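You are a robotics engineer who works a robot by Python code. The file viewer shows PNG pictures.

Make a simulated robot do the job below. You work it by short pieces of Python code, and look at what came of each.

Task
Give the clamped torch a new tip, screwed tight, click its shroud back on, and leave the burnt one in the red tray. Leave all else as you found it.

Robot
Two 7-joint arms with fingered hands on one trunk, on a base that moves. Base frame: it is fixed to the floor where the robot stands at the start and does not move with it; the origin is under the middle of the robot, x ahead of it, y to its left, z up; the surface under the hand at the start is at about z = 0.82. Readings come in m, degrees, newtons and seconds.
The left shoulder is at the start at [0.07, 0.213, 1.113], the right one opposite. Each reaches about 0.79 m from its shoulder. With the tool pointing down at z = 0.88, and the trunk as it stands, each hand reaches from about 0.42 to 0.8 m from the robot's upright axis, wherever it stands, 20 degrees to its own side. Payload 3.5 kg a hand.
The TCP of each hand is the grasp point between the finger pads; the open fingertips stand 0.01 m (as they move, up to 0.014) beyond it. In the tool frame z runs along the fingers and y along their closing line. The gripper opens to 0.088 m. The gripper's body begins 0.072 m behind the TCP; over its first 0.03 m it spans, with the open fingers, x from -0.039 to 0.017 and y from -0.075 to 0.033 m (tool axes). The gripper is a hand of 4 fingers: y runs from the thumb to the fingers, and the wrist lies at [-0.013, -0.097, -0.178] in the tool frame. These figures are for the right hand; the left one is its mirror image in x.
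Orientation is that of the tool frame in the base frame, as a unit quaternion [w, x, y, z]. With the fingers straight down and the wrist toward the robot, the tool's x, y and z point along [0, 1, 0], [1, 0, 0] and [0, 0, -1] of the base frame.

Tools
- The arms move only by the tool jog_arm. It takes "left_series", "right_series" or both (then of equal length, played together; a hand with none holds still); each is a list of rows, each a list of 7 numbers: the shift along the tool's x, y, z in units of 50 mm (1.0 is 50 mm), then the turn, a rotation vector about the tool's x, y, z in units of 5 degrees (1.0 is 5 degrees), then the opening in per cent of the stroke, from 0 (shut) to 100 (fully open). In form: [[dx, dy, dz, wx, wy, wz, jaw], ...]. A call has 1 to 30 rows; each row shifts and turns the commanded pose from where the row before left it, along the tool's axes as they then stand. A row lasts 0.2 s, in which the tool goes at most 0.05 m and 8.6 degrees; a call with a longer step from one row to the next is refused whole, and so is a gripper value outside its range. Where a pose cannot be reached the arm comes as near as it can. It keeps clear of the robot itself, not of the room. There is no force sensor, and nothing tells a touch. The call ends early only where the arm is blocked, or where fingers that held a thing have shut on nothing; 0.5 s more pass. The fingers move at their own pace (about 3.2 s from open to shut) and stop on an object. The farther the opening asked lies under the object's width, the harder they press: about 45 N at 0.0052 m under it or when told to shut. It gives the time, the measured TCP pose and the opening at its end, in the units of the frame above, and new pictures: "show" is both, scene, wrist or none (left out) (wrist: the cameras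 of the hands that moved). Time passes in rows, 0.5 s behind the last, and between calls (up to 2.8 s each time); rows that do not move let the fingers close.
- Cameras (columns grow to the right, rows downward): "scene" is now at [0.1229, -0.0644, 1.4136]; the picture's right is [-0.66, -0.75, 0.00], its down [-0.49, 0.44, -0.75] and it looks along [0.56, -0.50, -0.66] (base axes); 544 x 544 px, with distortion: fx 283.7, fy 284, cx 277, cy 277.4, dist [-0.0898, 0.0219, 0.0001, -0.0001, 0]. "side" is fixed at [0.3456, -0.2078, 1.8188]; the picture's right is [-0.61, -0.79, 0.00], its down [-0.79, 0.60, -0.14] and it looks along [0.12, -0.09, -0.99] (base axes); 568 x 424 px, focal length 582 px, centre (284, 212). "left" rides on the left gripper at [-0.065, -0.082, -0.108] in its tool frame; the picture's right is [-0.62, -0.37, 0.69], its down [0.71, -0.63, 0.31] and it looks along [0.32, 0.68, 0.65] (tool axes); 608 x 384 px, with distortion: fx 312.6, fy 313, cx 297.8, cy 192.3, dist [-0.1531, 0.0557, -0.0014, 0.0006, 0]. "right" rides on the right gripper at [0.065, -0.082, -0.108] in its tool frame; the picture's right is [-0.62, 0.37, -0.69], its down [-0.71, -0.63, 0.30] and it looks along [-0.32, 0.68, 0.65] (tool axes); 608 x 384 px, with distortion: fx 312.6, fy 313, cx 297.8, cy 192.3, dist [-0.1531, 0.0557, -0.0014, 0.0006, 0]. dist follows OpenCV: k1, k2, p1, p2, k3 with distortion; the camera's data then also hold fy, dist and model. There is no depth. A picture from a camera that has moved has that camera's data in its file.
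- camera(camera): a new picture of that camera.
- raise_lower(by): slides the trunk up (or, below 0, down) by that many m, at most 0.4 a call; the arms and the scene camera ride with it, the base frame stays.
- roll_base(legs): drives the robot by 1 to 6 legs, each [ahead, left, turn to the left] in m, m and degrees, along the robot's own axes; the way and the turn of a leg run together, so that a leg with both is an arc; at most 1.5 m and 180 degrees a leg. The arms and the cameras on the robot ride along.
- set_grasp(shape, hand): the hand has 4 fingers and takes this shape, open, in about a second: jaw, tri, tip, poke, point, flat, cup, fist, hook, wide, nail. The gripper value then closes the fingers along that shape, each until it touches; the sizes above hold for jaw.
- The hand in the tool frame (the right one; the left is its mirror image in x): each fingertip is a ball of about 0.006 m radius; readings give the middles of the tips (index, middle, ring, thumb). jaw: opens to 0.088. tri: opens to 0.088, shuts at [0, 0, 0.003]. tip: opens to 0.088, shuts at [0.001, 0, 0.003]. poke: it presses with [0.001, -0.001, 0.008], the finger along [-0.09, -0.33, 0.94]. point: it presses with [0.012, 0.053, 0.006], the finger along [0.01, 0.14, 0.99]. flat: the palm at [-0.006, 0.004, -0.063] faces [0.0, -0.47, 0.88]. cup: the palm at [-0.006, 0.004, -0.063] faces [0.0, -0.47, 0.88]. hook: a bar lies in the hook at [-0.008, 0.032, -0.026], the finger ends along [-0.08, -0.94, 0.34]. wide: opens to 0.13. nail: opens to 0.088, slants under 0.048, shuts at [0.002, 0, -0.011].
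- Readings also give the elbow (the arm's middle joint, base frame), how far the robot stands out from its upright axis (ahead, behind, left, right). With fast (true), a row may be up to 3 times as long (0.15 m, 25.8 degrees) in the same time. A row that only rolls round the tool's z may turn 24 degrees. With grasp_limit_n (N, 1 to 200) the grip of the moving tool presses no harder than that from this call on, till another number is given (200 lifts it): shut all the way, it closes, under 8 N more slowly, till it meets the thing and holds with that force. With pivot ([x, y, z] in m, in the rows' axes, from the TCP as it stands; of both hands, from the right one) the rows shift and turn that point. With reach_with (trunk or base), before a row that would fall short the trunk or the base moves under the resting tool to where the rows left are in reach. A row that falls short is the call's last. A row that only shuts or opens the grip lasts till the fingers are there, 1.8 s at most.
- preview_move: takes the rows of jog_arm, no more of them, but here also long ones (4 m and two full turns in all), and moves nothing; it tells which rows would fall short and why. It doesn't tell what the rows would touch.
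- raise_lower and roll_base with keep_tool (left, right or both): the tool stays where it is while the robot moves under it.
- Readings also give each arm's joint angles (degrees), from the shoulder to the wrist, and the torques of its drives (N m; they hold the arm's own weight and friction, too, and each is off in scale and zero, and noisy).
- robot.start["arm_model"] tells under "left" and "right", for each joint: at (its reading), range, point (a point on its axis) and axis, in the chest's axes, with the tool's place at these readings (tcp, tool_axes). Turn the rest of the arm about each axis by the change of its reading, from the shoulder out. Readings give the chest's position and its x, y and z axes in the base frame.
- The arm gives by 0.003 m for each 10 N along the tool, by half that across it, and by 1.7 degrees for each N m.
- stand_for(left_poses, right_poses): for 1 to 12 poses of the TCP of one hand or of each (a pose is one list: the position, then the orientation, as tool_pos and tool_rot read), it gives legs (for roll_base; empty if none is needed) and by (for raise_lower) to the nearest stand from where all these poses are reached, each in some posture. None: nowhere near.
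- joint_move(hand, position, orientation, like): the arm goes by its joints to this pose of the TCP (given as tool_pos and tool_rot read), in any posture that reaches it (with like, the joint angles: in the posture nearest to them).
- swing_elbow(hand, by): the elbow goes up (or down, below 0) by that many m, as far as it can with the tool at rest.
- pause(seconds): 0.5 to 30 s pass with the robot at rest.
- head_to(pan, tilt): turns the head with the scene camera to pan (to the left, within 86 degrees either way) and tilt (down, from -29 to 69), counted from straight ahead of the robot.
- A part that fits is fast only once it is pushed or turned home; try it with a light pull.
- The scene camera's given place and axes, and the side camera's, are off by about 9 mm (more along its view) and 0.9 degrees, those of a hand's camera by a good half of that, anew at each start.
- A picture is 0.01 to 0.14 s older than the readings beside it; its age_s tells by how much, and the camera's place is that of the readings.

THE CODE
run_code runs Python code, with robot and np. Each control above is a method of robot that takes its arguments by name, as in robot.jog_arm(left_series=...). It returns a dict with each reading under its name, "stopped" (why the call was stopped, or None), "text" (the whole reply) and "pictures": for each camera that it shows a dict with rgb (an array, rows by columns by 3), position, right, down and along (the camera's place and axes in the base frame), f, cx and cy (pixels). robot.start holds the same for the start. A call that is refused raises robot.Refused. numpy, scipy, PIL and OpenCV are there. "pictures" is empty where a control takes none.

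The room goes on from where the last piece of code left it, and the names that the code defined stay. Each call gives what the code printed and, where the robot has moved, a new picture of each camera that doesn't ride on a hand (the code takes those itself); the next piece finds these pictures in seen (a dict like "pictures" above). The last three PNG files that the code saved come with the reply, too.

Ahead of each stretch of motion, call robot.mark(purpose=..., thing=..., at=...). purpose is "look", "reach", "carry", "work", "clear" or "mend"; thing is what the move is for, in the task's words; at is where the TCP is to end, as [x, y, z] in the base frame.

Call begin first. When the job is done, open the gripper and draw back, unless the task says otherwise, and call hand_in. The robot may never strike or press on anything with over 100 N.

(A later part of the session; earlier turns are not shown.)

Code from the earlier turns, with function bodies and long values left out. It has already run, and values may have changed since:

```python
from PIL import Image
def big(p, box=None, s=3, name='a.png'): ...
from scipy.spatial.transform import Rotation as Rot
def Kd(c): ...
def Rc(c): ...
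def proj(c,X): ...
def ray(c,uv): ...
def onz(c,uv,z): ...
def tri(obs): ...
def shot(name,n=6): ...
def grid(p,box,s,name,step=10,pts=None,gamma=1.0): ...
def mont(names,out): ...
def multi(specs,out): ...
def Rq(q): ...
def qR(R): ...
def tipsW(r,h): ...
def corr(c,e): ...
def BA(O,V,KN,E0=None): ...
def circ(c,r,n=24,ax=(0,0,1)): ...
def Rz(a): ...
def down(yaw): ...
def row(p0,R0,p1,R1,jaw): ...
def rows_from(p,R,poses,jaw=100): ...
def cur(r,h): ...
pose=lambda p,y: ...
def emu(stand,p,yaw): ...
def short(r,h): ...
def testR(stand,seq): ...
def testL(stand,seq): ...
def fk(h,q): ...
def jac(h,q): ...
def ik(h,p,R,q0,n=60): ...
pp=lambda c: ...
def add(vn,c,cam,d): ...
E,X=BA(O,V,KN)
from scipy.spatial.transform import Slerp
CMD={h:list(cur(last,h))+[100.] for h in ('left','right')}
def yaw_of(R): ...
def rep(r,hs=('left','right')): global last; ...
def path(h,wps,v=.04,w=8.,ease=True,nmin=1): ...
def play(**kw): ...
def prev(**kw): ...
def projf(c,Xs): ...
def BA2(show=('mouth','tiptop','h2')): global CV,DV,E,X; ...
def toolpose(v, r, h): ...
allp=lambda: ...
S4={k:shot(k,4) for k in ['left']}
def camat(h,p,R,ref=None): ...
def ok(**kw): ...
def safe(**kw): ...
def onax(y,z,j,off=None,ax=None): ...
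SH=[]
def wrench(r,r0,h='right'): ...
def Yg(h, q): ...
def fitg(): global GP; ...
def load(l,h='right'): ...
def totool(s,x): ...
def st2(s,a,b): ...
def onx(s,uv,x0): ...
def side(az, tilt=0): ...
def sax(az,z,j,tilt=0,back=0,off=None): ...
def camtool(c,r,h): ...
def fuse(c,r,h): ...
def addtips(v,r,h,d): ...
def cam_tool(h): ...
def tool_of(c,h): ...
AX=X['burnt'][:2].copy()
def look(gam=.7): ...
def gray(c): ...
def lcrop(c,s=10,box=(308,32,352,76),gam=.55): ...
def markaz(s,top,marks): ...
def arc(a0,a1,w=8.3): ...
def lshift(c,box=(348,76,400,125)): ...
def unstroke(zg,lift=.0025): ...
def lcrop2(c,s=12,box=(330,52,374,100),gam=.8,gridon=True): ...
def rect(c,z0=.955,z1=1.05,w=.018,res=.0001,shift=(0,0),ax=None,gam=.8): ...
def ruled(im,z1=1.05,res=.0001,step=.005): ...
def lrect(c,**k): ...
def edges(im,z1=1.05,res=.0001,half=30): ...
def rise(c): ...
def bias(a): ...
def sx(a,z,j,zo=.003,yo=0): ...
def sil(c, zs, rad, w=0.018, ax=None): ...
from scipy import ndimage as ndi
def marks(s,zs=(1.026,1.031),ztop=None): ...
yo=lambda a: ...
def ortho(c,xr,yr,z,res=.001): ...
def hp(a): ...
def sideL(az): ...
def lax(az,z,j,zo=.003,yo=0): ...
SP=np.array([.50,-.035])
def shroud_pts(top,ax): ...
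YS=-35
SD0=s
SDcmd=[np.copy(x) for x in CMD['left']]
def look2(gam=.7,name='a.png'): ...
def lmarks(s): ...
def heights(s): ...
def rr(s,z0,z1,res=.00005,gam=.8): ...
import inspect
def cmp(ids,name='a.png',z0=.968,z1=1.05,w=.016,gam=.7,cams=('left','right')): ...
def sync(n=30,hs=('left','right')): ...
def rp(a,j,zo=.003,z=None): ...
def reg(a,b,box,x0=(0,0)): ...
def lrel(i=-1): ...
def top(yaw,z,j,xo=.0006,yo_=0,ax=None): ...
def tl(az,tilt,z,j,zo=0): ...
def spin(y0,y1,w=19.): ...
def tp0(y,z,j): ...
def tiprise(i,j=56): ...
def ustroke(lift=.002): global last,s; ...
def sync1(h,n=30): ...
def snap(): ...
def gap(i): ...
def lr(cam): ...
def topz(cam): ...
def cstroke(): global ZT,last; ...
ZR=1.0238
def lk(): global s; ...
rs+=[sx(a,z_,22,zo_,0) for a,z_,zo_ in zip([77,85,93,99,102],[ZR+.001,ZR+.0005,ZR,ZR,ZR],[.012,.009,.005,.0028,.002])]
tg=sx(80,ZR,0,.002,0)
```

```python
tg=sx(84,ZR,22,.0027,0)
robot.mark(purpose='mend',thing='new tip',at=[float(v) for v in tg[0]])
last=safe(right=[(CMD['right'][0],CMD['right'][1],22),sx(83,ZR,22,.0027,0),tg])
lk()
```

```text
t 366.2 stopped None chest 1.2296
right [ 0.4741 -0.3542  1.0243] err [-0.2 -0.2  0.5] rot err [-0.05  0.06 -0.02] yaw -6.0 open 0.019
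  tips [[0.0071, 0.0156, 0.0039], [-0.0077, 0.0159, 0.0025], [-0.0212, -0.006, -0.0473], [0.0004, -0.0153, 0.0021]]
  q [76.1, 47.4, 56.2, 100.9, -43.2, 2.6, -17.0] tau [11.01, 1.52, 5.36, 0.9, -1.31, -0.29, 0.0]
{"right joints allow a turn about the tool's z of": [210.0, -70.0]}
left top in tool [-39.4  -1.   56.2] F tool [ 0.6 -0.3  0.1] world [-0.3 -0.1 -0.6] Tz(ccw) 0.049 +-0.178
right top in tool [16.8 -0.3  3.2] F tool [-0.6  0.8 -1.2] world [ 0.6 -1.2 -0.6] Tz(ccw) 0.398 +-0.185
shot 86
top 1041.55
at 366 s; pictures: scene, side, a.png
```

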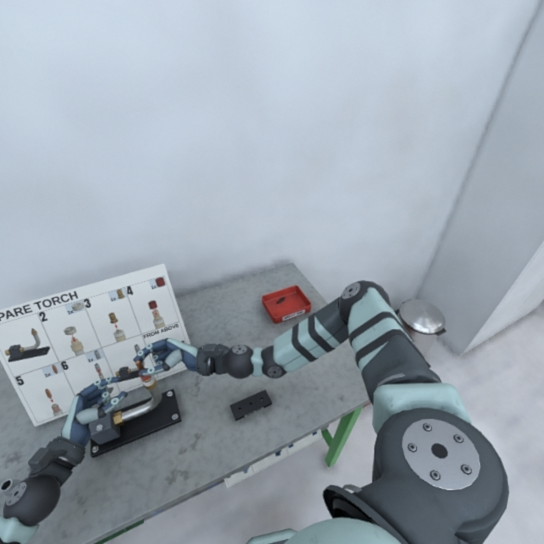

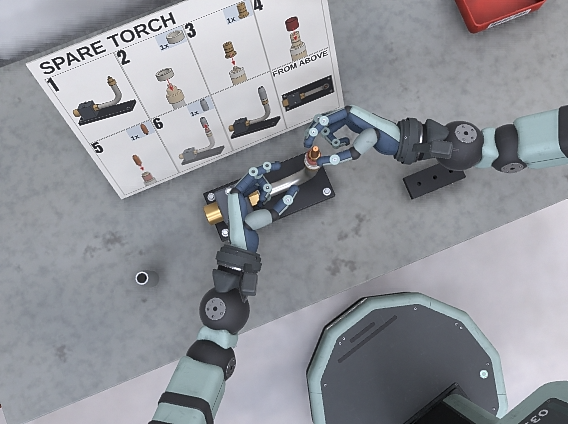

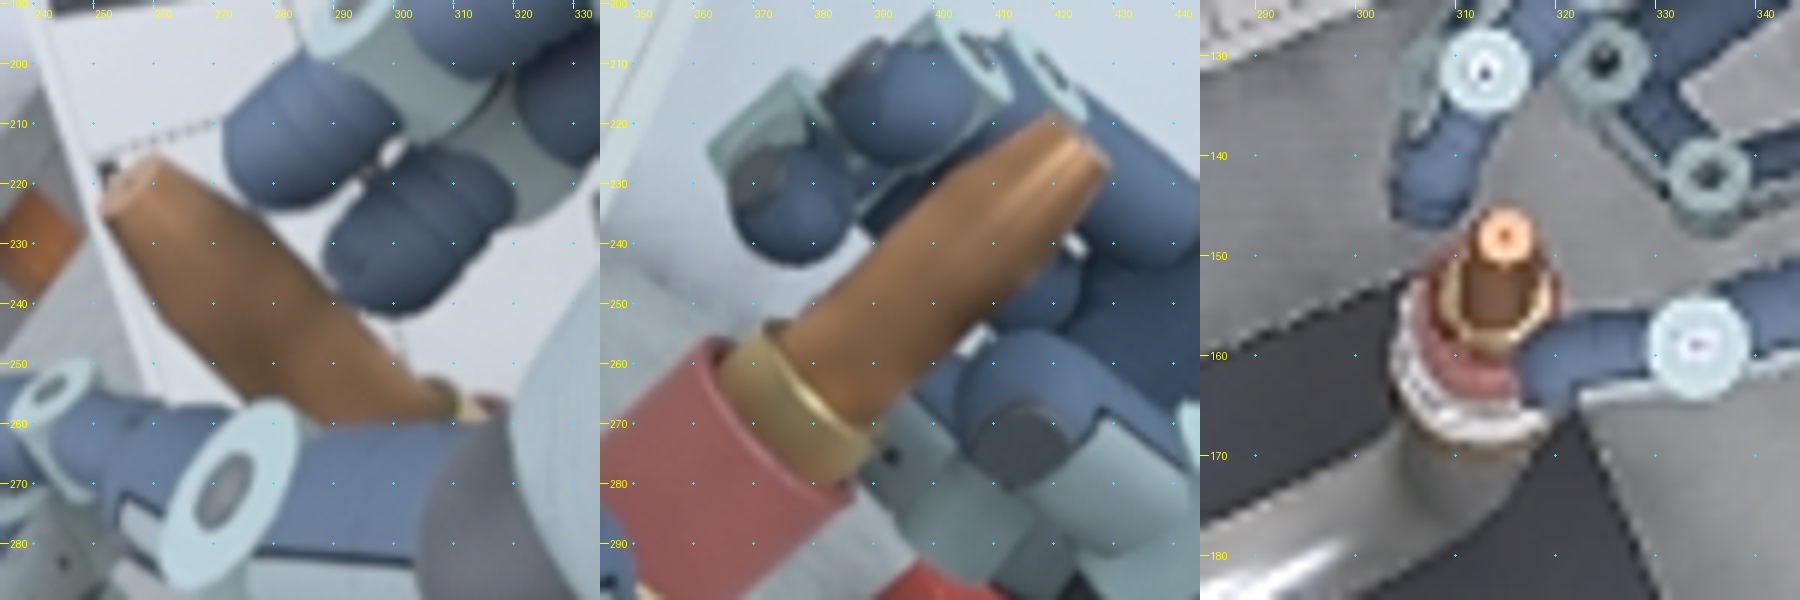

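```python
tg=sx(67,ZR,0,.0024,0)
robot.mark(purpose='work',thing='new tip',at=[float(v) for v in tg[0]])
last=safe(right=[sx(84,ZR,18,.0024,0),sx(84,ZR,0,.0024,0)]+[sx(a,ZR,0,.0024,.0002) for a in (80,73,67)],grasp_limit_n=200)
lk()
```

```text
t 368.1 stopped None chest 1.2319
right [ 0.475  -0.3472  1.0235] err [ 1.5  6.3 -0.3] rot err [-0.11  0.02  0.04] yaw -23.0 open 0.0073
  tips [[0.0075, 0.0081, 0.002], [-0.0078, 0.0083, 0.002], [-0.02, -0.0066, -0.053], [0.0013, -0.0068, -0.0004]]
  q [69.7, 44.3, 58.7, 109.6, -54.8, 25.3, -31.4] tau [9.3, 3.89, 4.83, 1.15, -1.94, 0.29, 0.04]
{"right joints allow a turn about the tool's z of": [250.0, -170.0]}
left top in tool [-38.9  -0.6  58.2] F tool [ 0.6 -1.3 -0.5] world [-1.3  0.5 -0.6] Tz(ccw) 0.213 +-0.178
right top in tool [16.9  1.2 -3.5] F tool [ 0.3 -1.  -6.9] world [-3.6 -6.   0.3] Tz(ccw) -0.332 +-0.195
shot 87
top 1041.75
at 368 s; pictures: scene, side, a.png
```

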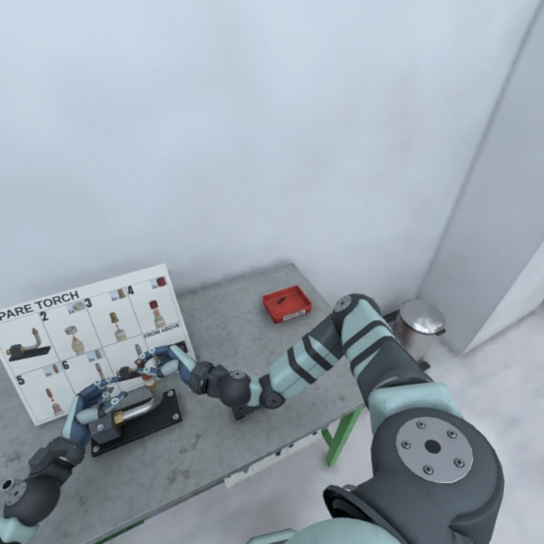

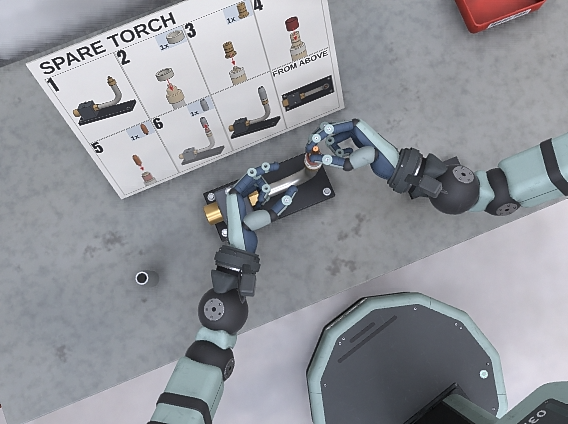

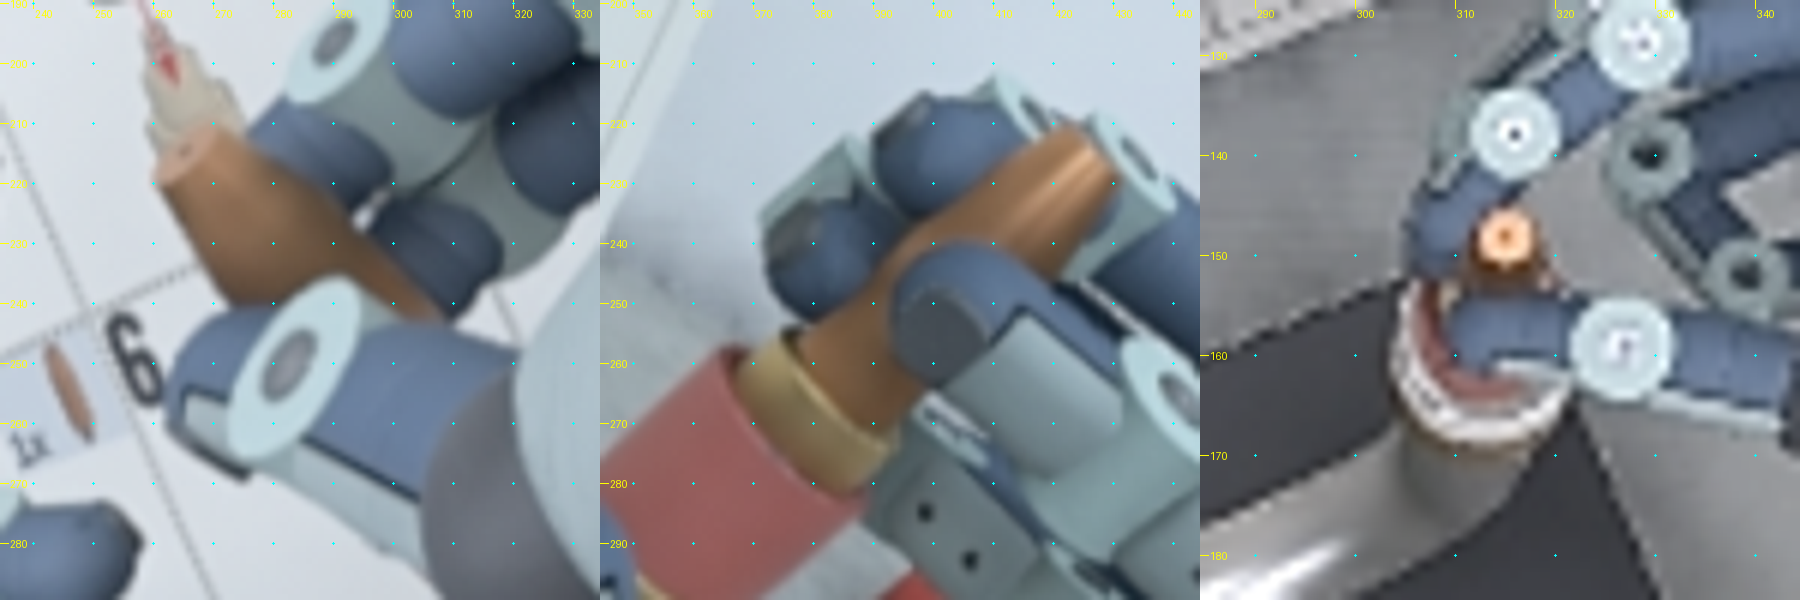

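```python
print(SDcmd[0],SDcmd[2],YS,type(SD0),SD0.keys() if isinstance(SD0,dict) else '')
rs=[(CMD['right'][0],CMD['right'][1],26)]
robot.mark(purpose='clear',thing='new tip',at=[float(v) for v in sx(108,.997,26,.085,0)[0]])
last=safe(right=rs,grasp_limit_n=15)
def sl(yaw,tilt):
    return Rot.from_euler('z',yaw,degrees=True).as_matrix()@Slerp([0,90],Rot.from_matrix([sideL(-90),down(0)]))(tilt).as_matrix()
r1=path('right',[sx(75,1.024,26,.03,0),sx(108,.997,26,.085,0)],v=.02,w=6)
l1=path('left',[([.485,-.19,1.005],sl(-15,45),80)],v=.03)
keep=list(CMD['left']); CMD['left']=list(l1[-1]); CMD['left'][2]=52
SG=np.array([.4992,-.0335])
l2=path('left',[([.496,-.065,.955],sl(-31,80),52),(np.r_[SDcmd[0][:2]+(SG-SP[:2]),.905],down(-35),52)],v=.03); CMD['left']=keep
print(len(r1),len(l1),len(l2),ok(left=l1+l2,right=r1))
robot.mark(purpose='reach',thing='shroud',at=[float(SG[0]),float(SG[1]),.857])
last=safe(left=l1,right=r1)
robot.set_grasp(shape='tri',hand='left')
last=safe(left=l2)
s=snap(); c=corr(s['left'],E['left'])
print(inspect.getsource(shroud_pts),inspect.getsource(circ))
Image.fromarray(np.vstack([s['left']['rgb'],s['right']['rgb']])).resize((1216,1536),Image.LANCZOS).save('b.png')
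```

```text
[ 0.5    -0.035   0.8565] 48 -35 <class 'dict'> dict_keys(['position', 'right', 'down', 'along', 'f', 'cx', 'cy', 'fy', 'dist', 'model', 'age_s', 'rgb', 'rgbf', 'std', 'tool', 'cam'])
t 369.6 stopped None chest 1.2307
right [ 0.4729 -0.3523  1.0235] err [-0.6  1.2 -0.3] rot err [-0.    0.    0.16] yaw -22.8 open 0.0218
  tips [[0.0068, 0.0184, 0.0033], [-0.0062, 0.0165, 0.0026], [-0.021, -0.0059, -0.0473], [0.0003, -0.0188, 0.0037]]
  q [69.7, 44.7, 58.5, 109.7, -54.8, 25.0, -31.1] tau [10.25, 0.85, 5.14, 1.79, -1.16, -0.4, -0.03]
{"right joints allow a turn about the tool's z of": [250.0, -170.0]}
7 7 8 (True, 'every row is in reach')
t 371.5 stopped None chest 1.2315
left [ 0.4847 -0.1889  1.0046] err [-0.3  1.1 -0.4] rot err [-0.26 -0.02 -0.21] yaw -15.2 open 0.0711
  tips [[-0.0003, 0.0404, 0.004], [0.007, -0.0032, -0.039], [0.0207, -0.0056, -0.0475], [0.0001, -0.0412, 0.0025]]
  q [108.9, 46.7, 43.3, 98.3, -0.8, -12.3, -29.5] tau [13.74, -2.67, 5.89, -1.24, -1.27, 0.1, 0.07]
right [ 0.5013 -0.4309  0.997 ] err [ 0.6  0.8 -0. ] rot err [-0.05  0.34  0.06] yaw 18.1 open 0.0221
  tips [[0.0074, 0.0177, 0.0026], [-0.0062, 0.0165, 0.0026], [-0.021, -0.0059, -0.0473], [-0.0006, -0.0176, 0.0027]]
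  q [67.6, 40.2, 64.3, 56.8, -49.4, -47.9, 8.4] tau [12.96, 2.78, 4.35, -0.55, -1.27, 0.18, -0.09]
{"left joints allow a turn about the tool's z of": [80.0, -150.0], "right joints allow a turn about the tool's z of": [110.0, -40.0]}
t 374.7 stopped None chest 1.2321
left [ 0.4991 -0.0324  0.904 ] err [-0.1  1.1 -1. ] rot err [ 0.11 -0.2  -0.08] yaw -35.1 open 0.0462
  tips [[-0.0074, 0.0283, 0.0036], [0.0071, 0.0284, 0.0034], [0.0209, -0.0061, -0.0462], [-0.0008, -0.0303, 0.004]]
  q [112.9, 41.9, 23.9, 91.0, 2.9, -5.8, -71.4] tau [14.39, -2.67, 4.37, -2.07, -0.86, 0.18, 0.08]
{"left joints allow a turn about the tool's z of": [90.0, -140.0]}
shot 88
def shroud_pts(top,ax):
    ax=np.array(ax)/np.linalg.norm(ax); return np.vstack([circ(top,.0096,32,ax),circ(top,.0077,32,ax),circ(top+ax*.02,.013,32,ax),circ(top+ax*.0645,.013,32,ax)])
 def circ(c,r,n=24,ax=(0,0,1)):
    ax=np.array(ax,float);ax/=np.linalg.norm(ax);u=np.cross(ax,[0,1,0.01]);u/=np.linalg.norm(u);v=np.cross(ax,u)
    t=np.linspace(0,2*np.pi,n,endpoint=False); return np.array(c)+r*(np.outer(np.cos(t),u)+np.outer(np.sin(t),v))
at 375 s; pictures: scene, side, b.png
```

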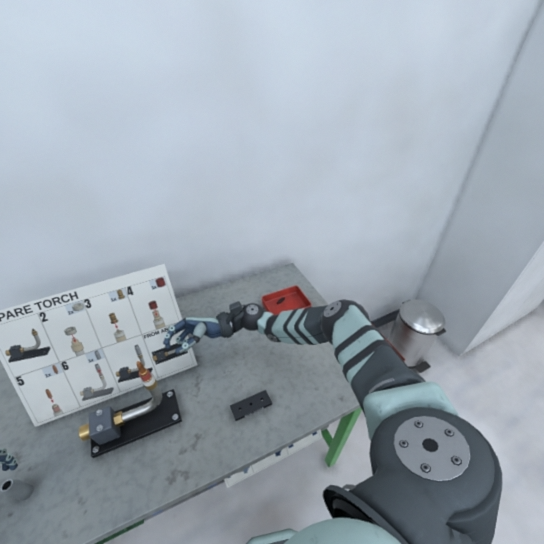

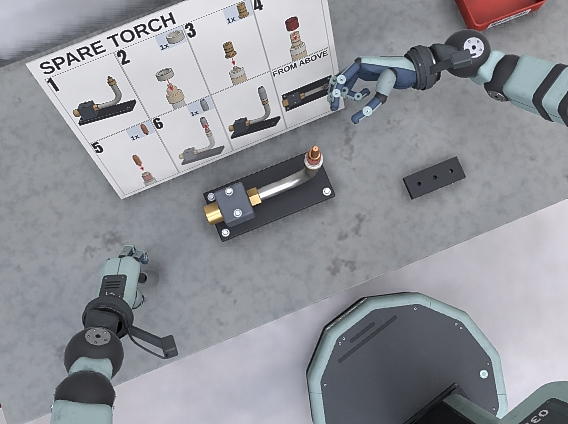

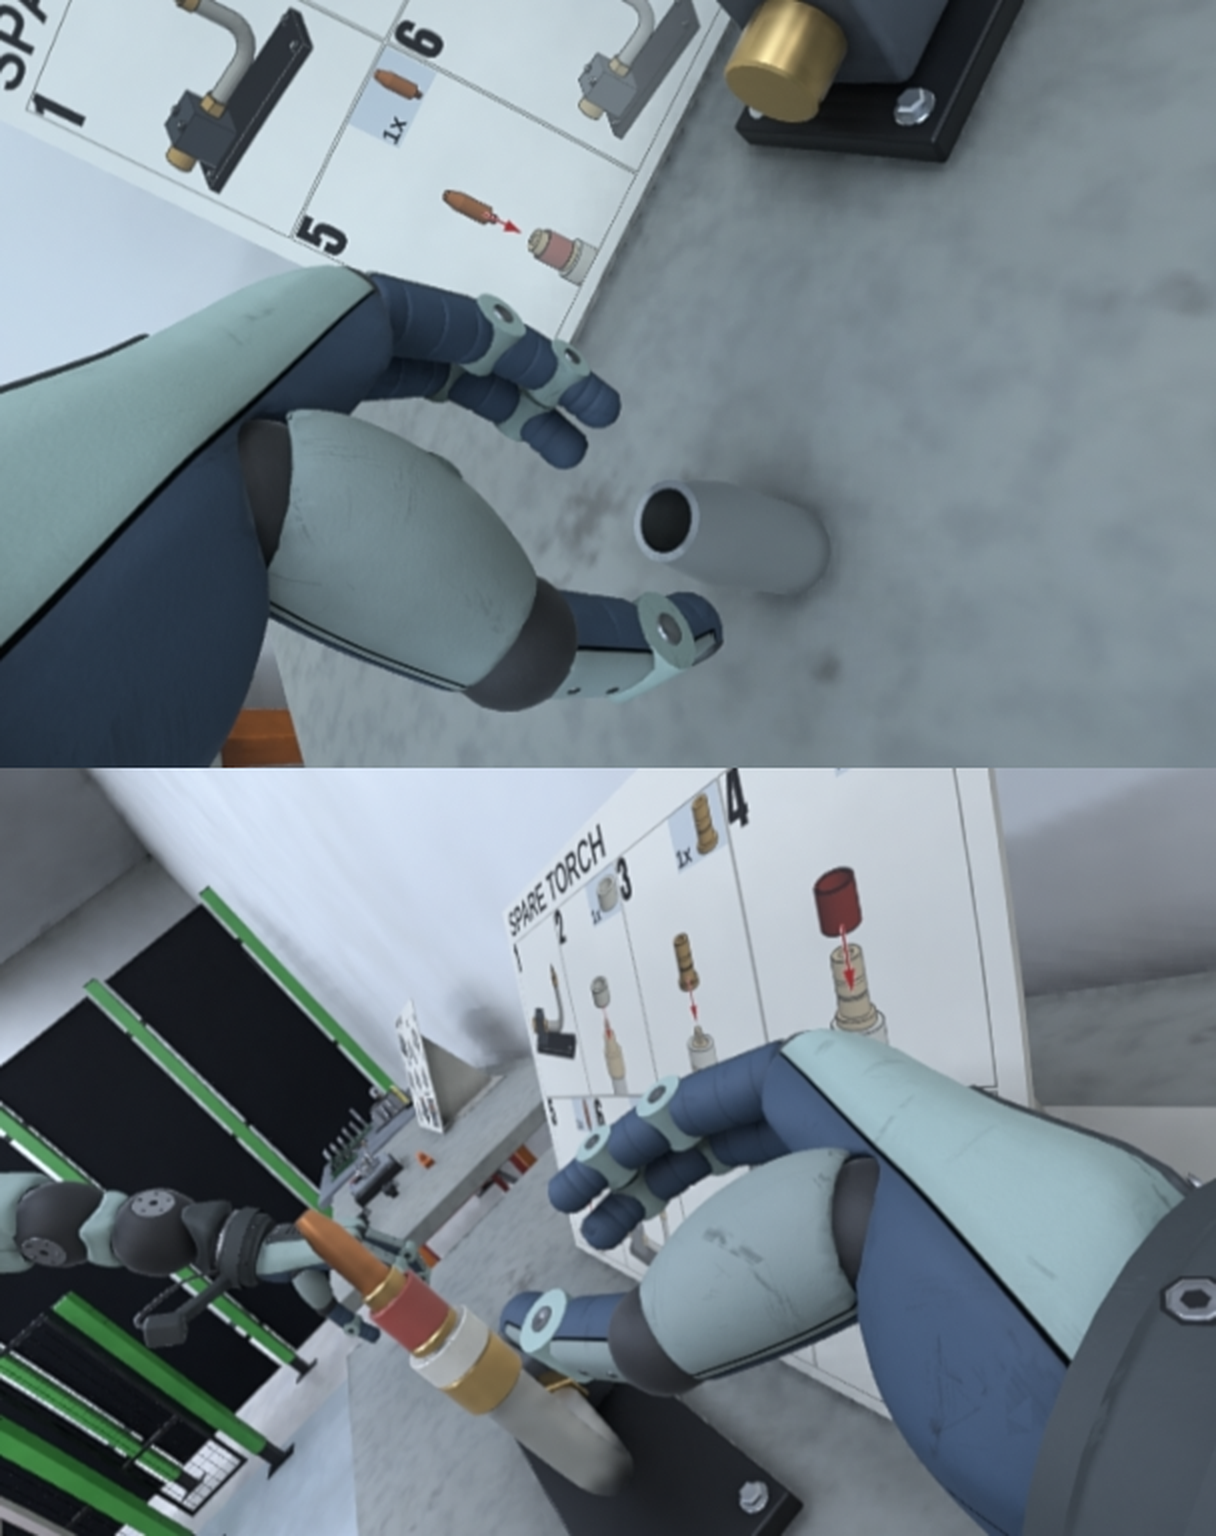

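```python
def mouth(c,z0,seed):
    g=c['rgbf'].mean(2); v=g[int(seed[1]),int(seed[0])]
    lab,_=ndi.label(g<v+42); m=lab==lab[int(seed[1]),int(seed[0])]
    yy,xx=np.nonzero(m); w=np.array([onz(c,np.array([x,y],float),z0) for x,y in zip(xx,yy)]); wt=np.linalg.norm(w-c['position'],axis=1)**3
    ce=(w*wt[:,None]).sum(0)/wt.sum(); return ce,np.sqrt(2*(((w-ce)**2).sum(1)*wt).sum()/wt.sum())
ce,rad=mouth(c,.8838,(333,260)); pf,Rf=s['left']['tool']
print(ce,rad,'in tool',np.round(Rf.T@(ce-pf)*1000,1))
multi([(c,(300,220,430,320),8,dict(pts=proj(c,shroud_pts(ce,[0,0,-1])),gamma=.8)),(SD0,(240,190,370,300),7,{}),],'a.png')
print(np.round(Rf.T@(onz(CV['side'],np.array([141.7,278.2]),.8838)-pf)*1000,1))
```

```text
[ 0.50193379 -0.03191292  0.8838    ] 0.007915747827635222 in tool [ 1.4  2.2 20.6]
[ 0.6  2.1 20.6]
at 375 s; pictures: a.png
```

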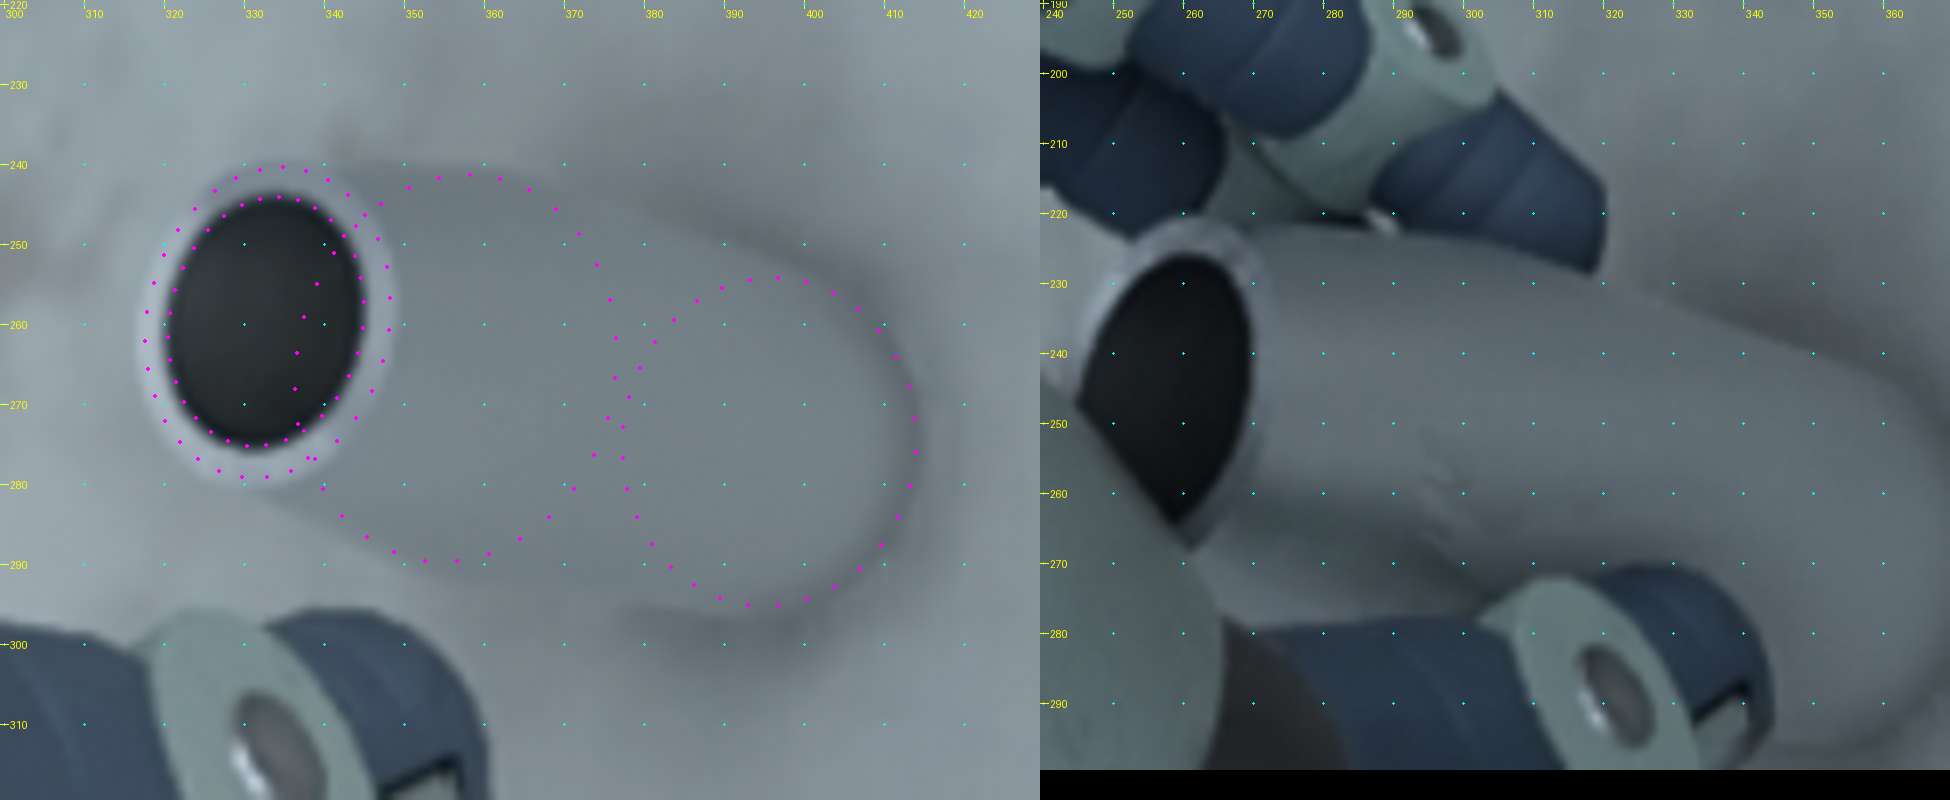

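```python
G=CMD['left'][0][:2]+(down(-35)@[.0012,.0013,0])[:2]
robot.mark(purpose='reach',thing='shroud',at=[float(G[0]),float(G[1]),.856])
ls=[(np.r_[G,z],down(-35),j) for z,j in[(.898,50),(.884,46),(.870,42),(.860,38),(.856,38)]]
last=safe(left=ls,grasp_limit_n=13)
a_=corr(fuse(shot('left',4),last,'left'),E['left'])
last=safe(left=[(np.r_[G,.856],down(-35),0)]*2)
s=snap(); c=corr(s['left'],E['left'])
multi([(a_,(235,190,385,310),4,dict(pts=proj(a_,shroud_pts(ce,[0,0,-1])),gamma=.8)),(c,(235,190,385,310),4,dict(pts=proj(c,shroud_pts(ce,[0,0,-1])),gamma=.8)),(S4['left'],(235,190,385,310),4,dict(gamma=.8))],'a.png'); print(load(last,'left'))
```

```text
t 376.0 stopped None chest 1.2321
left [ 0.5012 -0.0338  0.8567] err [ 0.2 -0.5  0.7] rot err [ 0.    0.   -0.08] yaw -35.1 open 0.0315
  tips [[-0.0066, 0.023, 0.0041], [0.0066, 0.0219, 0.0037], [0.0209, -0.0061, -0.0462], [0.0007, -0.0231, 0.0033]]
  q [103.6, 39.5, 24.8, 84.8, -2.1, -4.7, -71.9] tau [14.79, -1.43, 3.71, -1.82, -0.94, 0.28, -0.02]
{"left joints allow a turn about the tool's z of": [70.0, -130.0]}
t 377.7 stopped None chest 1.2321
left [ 0.501  -0.0335  0.8566] err [ 0.  -0.2  0.6] rot err [ 0.    0.   -0.08] yaw -35.1 open 0.0205
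  tips [[-0.0069, 0.0146, 0.003], [0.0072, 0.0169, 0.0027], [0.0205, -0.0065, -0.0519], [0.0002, -0.0171, 0.0016]]
  q [103.6, 39.5, 24.8, 84.8, -2.1, -4.7, -71.9] tau [14.73, -2.16, 4.07, -2.24, -1.05, 0.21, 0.03]
{"left joints allow a turn about the tool's z of": [70.0, -130.0]}
shot 89
F tool [0.1 0.6 0.7] world [ 0.5 -0.3 -0.7] Tz(ccw) -0.011 +-0.039
at 378 s; pictures: scene, side, a.png
```

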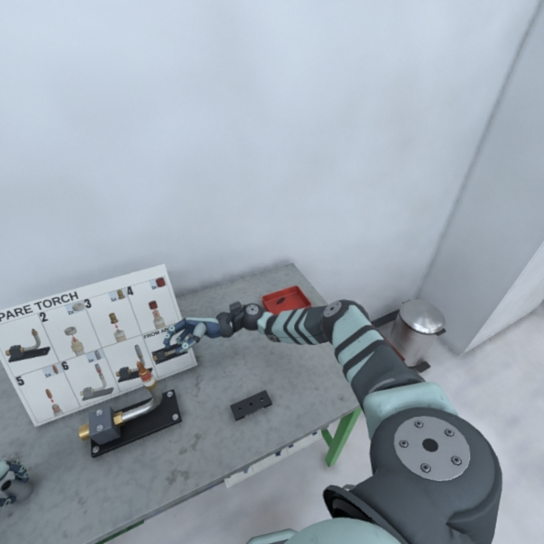

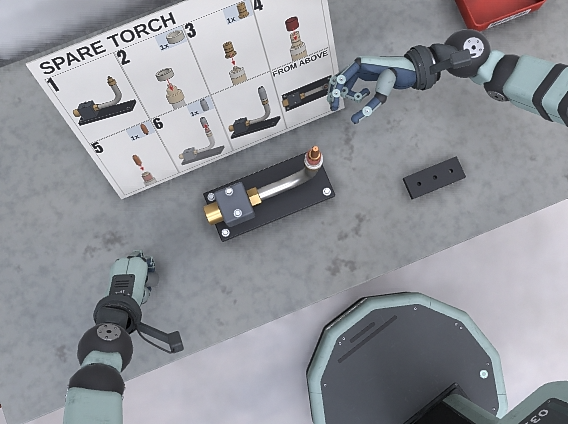

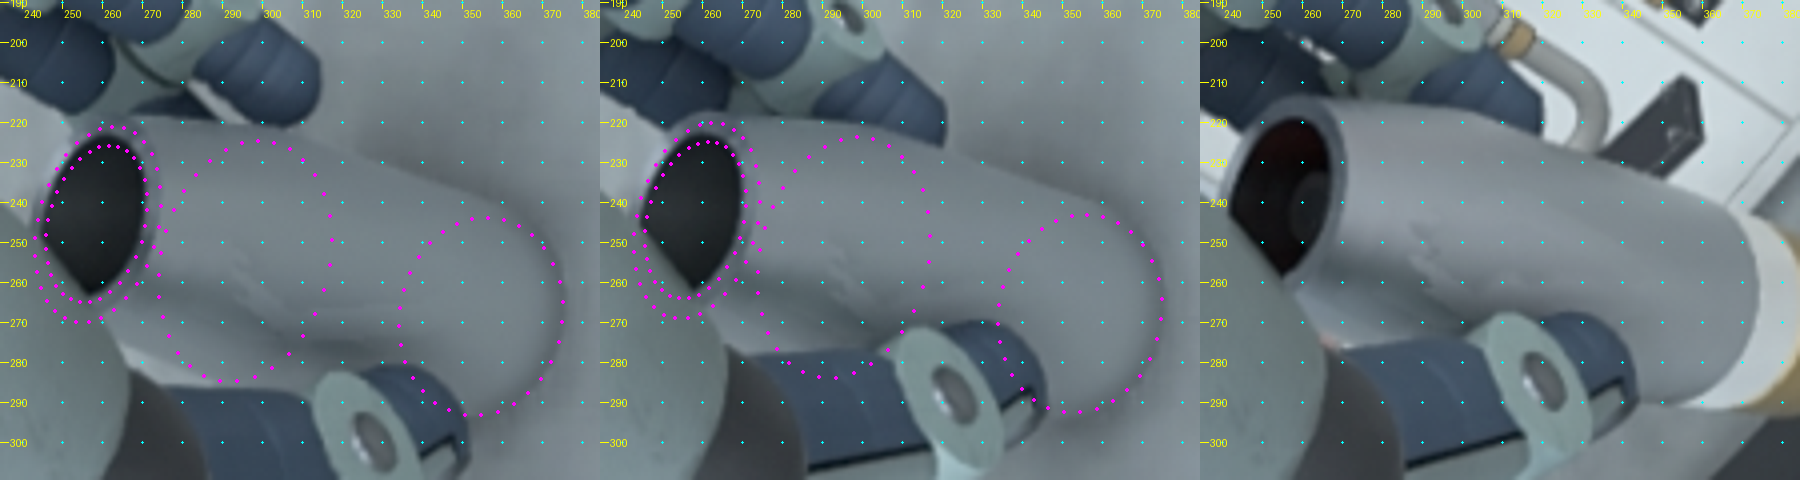

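```python
YL=-20; LC=AX+[-.0003,0]
ls=path('left',[(np.r_[G,.885],down(-35),0),([.496,-.10,1.01],down(-31),0),([.483,-.26,1.10],down(-24),0),(np.r_[LC+[.001,.012],1.102],down(YL-.5),0),(np.r_[LC,1.086],down(YL),0)],v=.032)
robot.mark(purpose='carry',thing='shroud',at=[float(LC[0]),float(LC[1]),1.017])
last=safe(left=ls)
s=snap(); n=len(SH); cmp([n-1],'b.png',z0=.965,z1=1.12,w=.025)
c=corr(s['left'],E['left']); multi([(c,(235,190,440,320),5,dict(gamma=.8))],'a.png')
```

```text
t 381.3 stopped None chest 1.2334
left [ 0.4741 -0.3507  1.0862] err [-0.2  0.8  0.2] rot err [-0.16  0.03 -0.04] yaw -20.0 open 0.0204
  tips [[-0.0081, 0.0149, 0.0037], [0.008, 0.0161, 0.0025], [0.0216, -0.0042, -0.0549], [0.0002, -0.0171, 0.0016]]
  q [132.2, -1.4, 51.7, 94.2, 39.4, -3.0, -10.6] tau [14.25, 3.58, 3.89, -4.06, -0.36, 0.57, 0.01]
{"left joints allow a turn about the tool's z of": [120.0, -30.0]}
shot 90
at 381 s; pictures: scene, side, b.png, a.png
```

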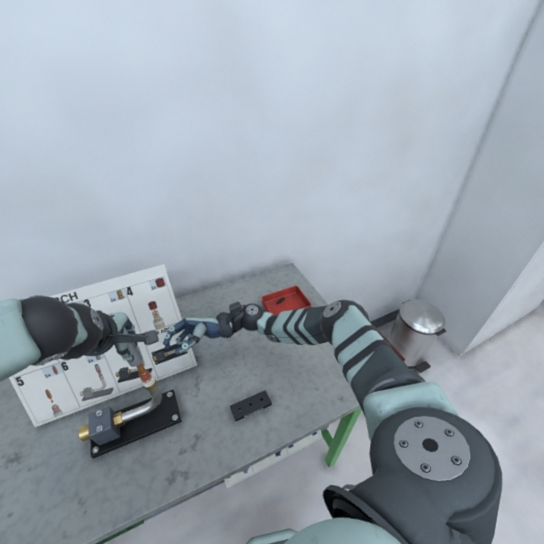

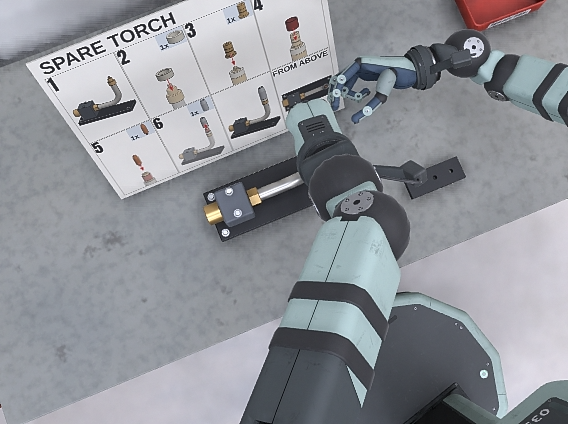

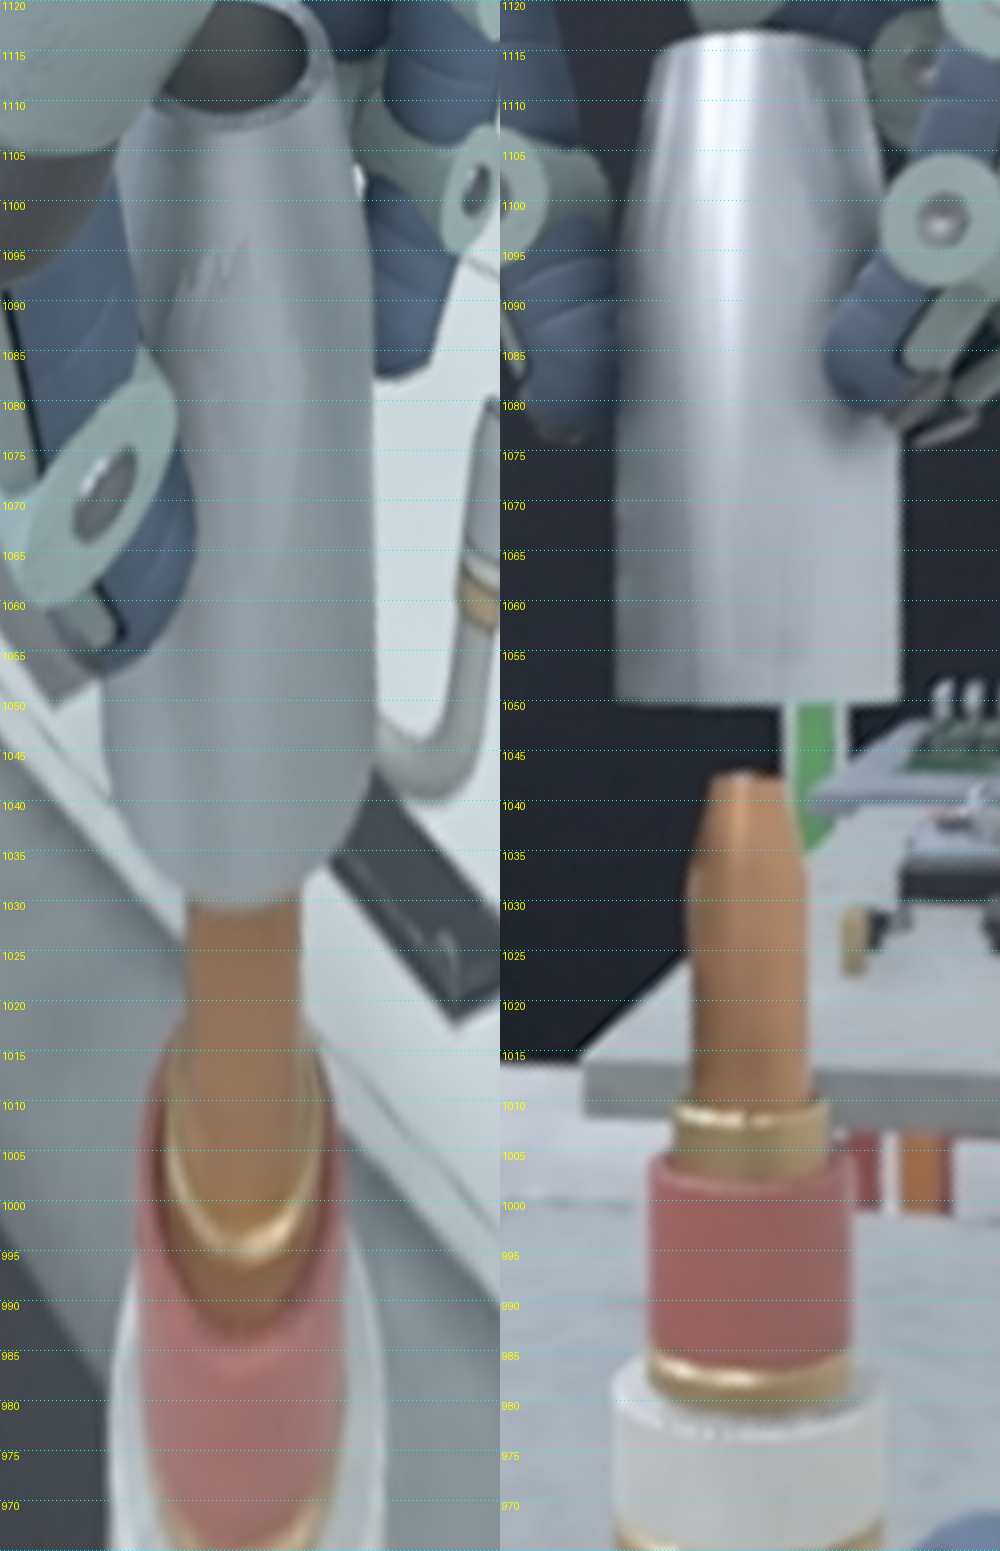

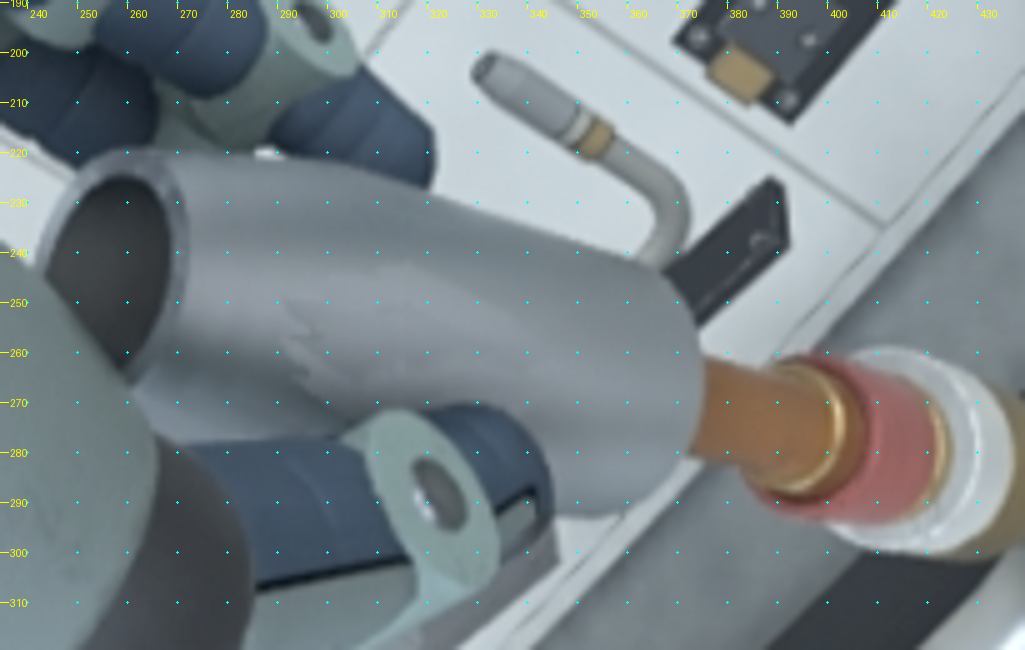

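```python
LC=LC+[-.0007,-.0003]
robot.mark(purpose='carry',thing='shroud',at=[float(LC[0]),float(LC[1]),1.017])
def lp(z,j=0): return (np.r_[LC,z],down(YL),j)
last=safe(left=[lp(z) for z in(1.081,1.072,1.062,1.053,1.046,1.043)])
s=snap(); n=len(SH); cmp([n-1],'b.png',z0=.96,z1=1.08,w=.025); print(load(last,'left'))
```

```text
t 383.6 stopped None chest 1.2333
left [ 0.4743 -0.3515  1.0431] err [0.7 0.3 0.1] rot err [ 0.07 -0.09 -0.11] yaw -20.1 open 0.0204
  tips [[-0.0081, 0.0149, 0.0037], [0.008, 0.0161, 0.0025], [0.0216, -0.0042, -0.0549], [0.0002, -0.0171, 0.0016]]
  q [127.6, -2.7, 49.3, 95.0, 37.3, 2.6, -10.0] tau [14.26, 3.49, 3.69, -3.87, -0.32, 0.53, 0.03]
{"left joints allow a turn about the tool's z of": [120.0, -40.0]}
shot 91
F tool [-0.   0.4  0.1] world [ 0.4 -0.1 -0.1] Tz(ccw) -0.014 +-0.040
at 384 s; pictures: scene, side, b.png
```

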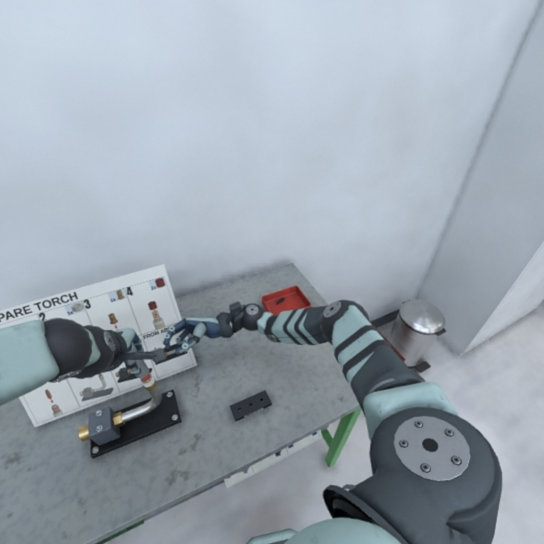

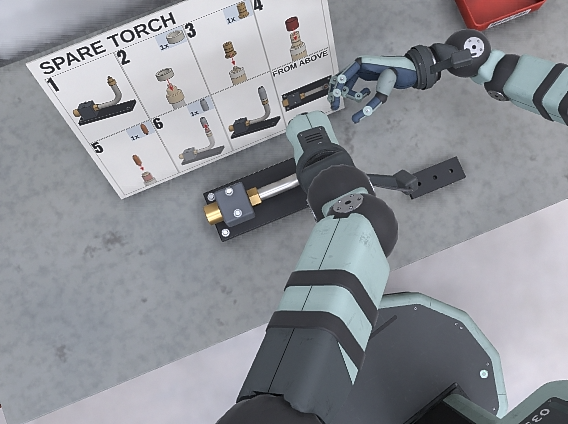

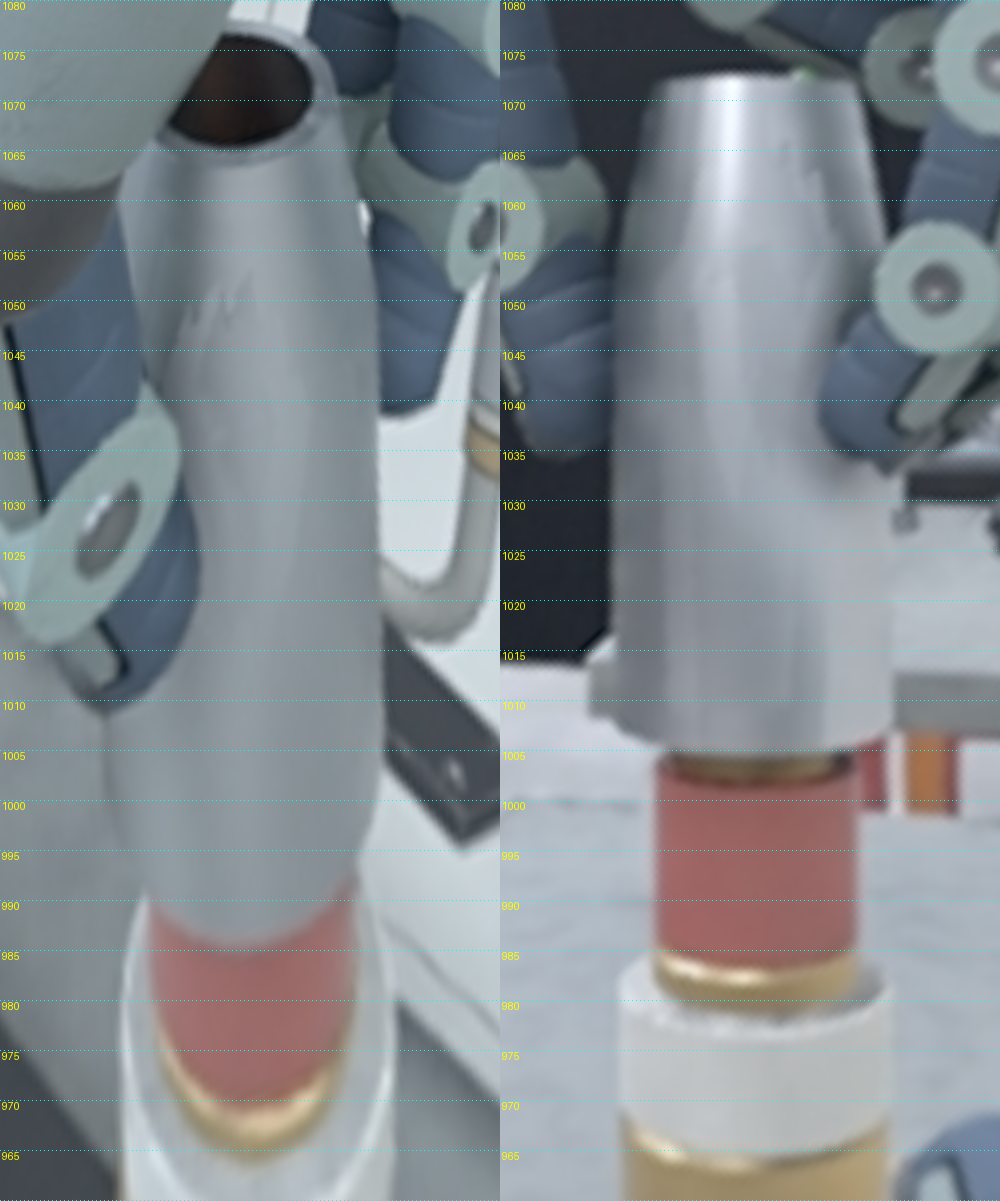

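```python
LC=LC+[.0004,-.0006]
robot.mark(purpose='carry',thing='shroud',at=[float(LC[0]),float(LC[1]),1.017])
last=safe(left=[lp(z) for z in(1.0422,1.040,1.0375,1.034,1.030,1.027)])
s=snap(); n=len(SH); cmp([n-1],'b.png',z0=.96,z1=1.07,w=.025); print(load(last,'left'))
```

```text
t 385.2 stopped None chest 1.2333
left [ 0.4748 -0.3531  1.0274] err [ 0.8 -0.7  0.4] rot err [-0.16  0.03  0.05] yaw -20.0 open 0.0197
  tips [[-0.0081, 0.0149, 0.0037], [0.006, 0.0175, 0.0028], [0.0216, -0.0042, -0.0549], [0.0002, -0.0171, 0.0016]]
  q [125.5, -3.4, 48.2, 94.6, 36.4, 4.5, -9.9] tau [14.24, 2.75, 3.69, -3.88, -0.37, 0.58, 0.03]
{"left joints allow a turn about the tool's z of": [120.0, -40.0]}
shot 92
F tool [-0.3  1.2  1. ] world [ 1.  -0.7 -1. ] Tz(ccw) -0.021 +-0.040
at 385 s; pictures: scene, side, b.png
```

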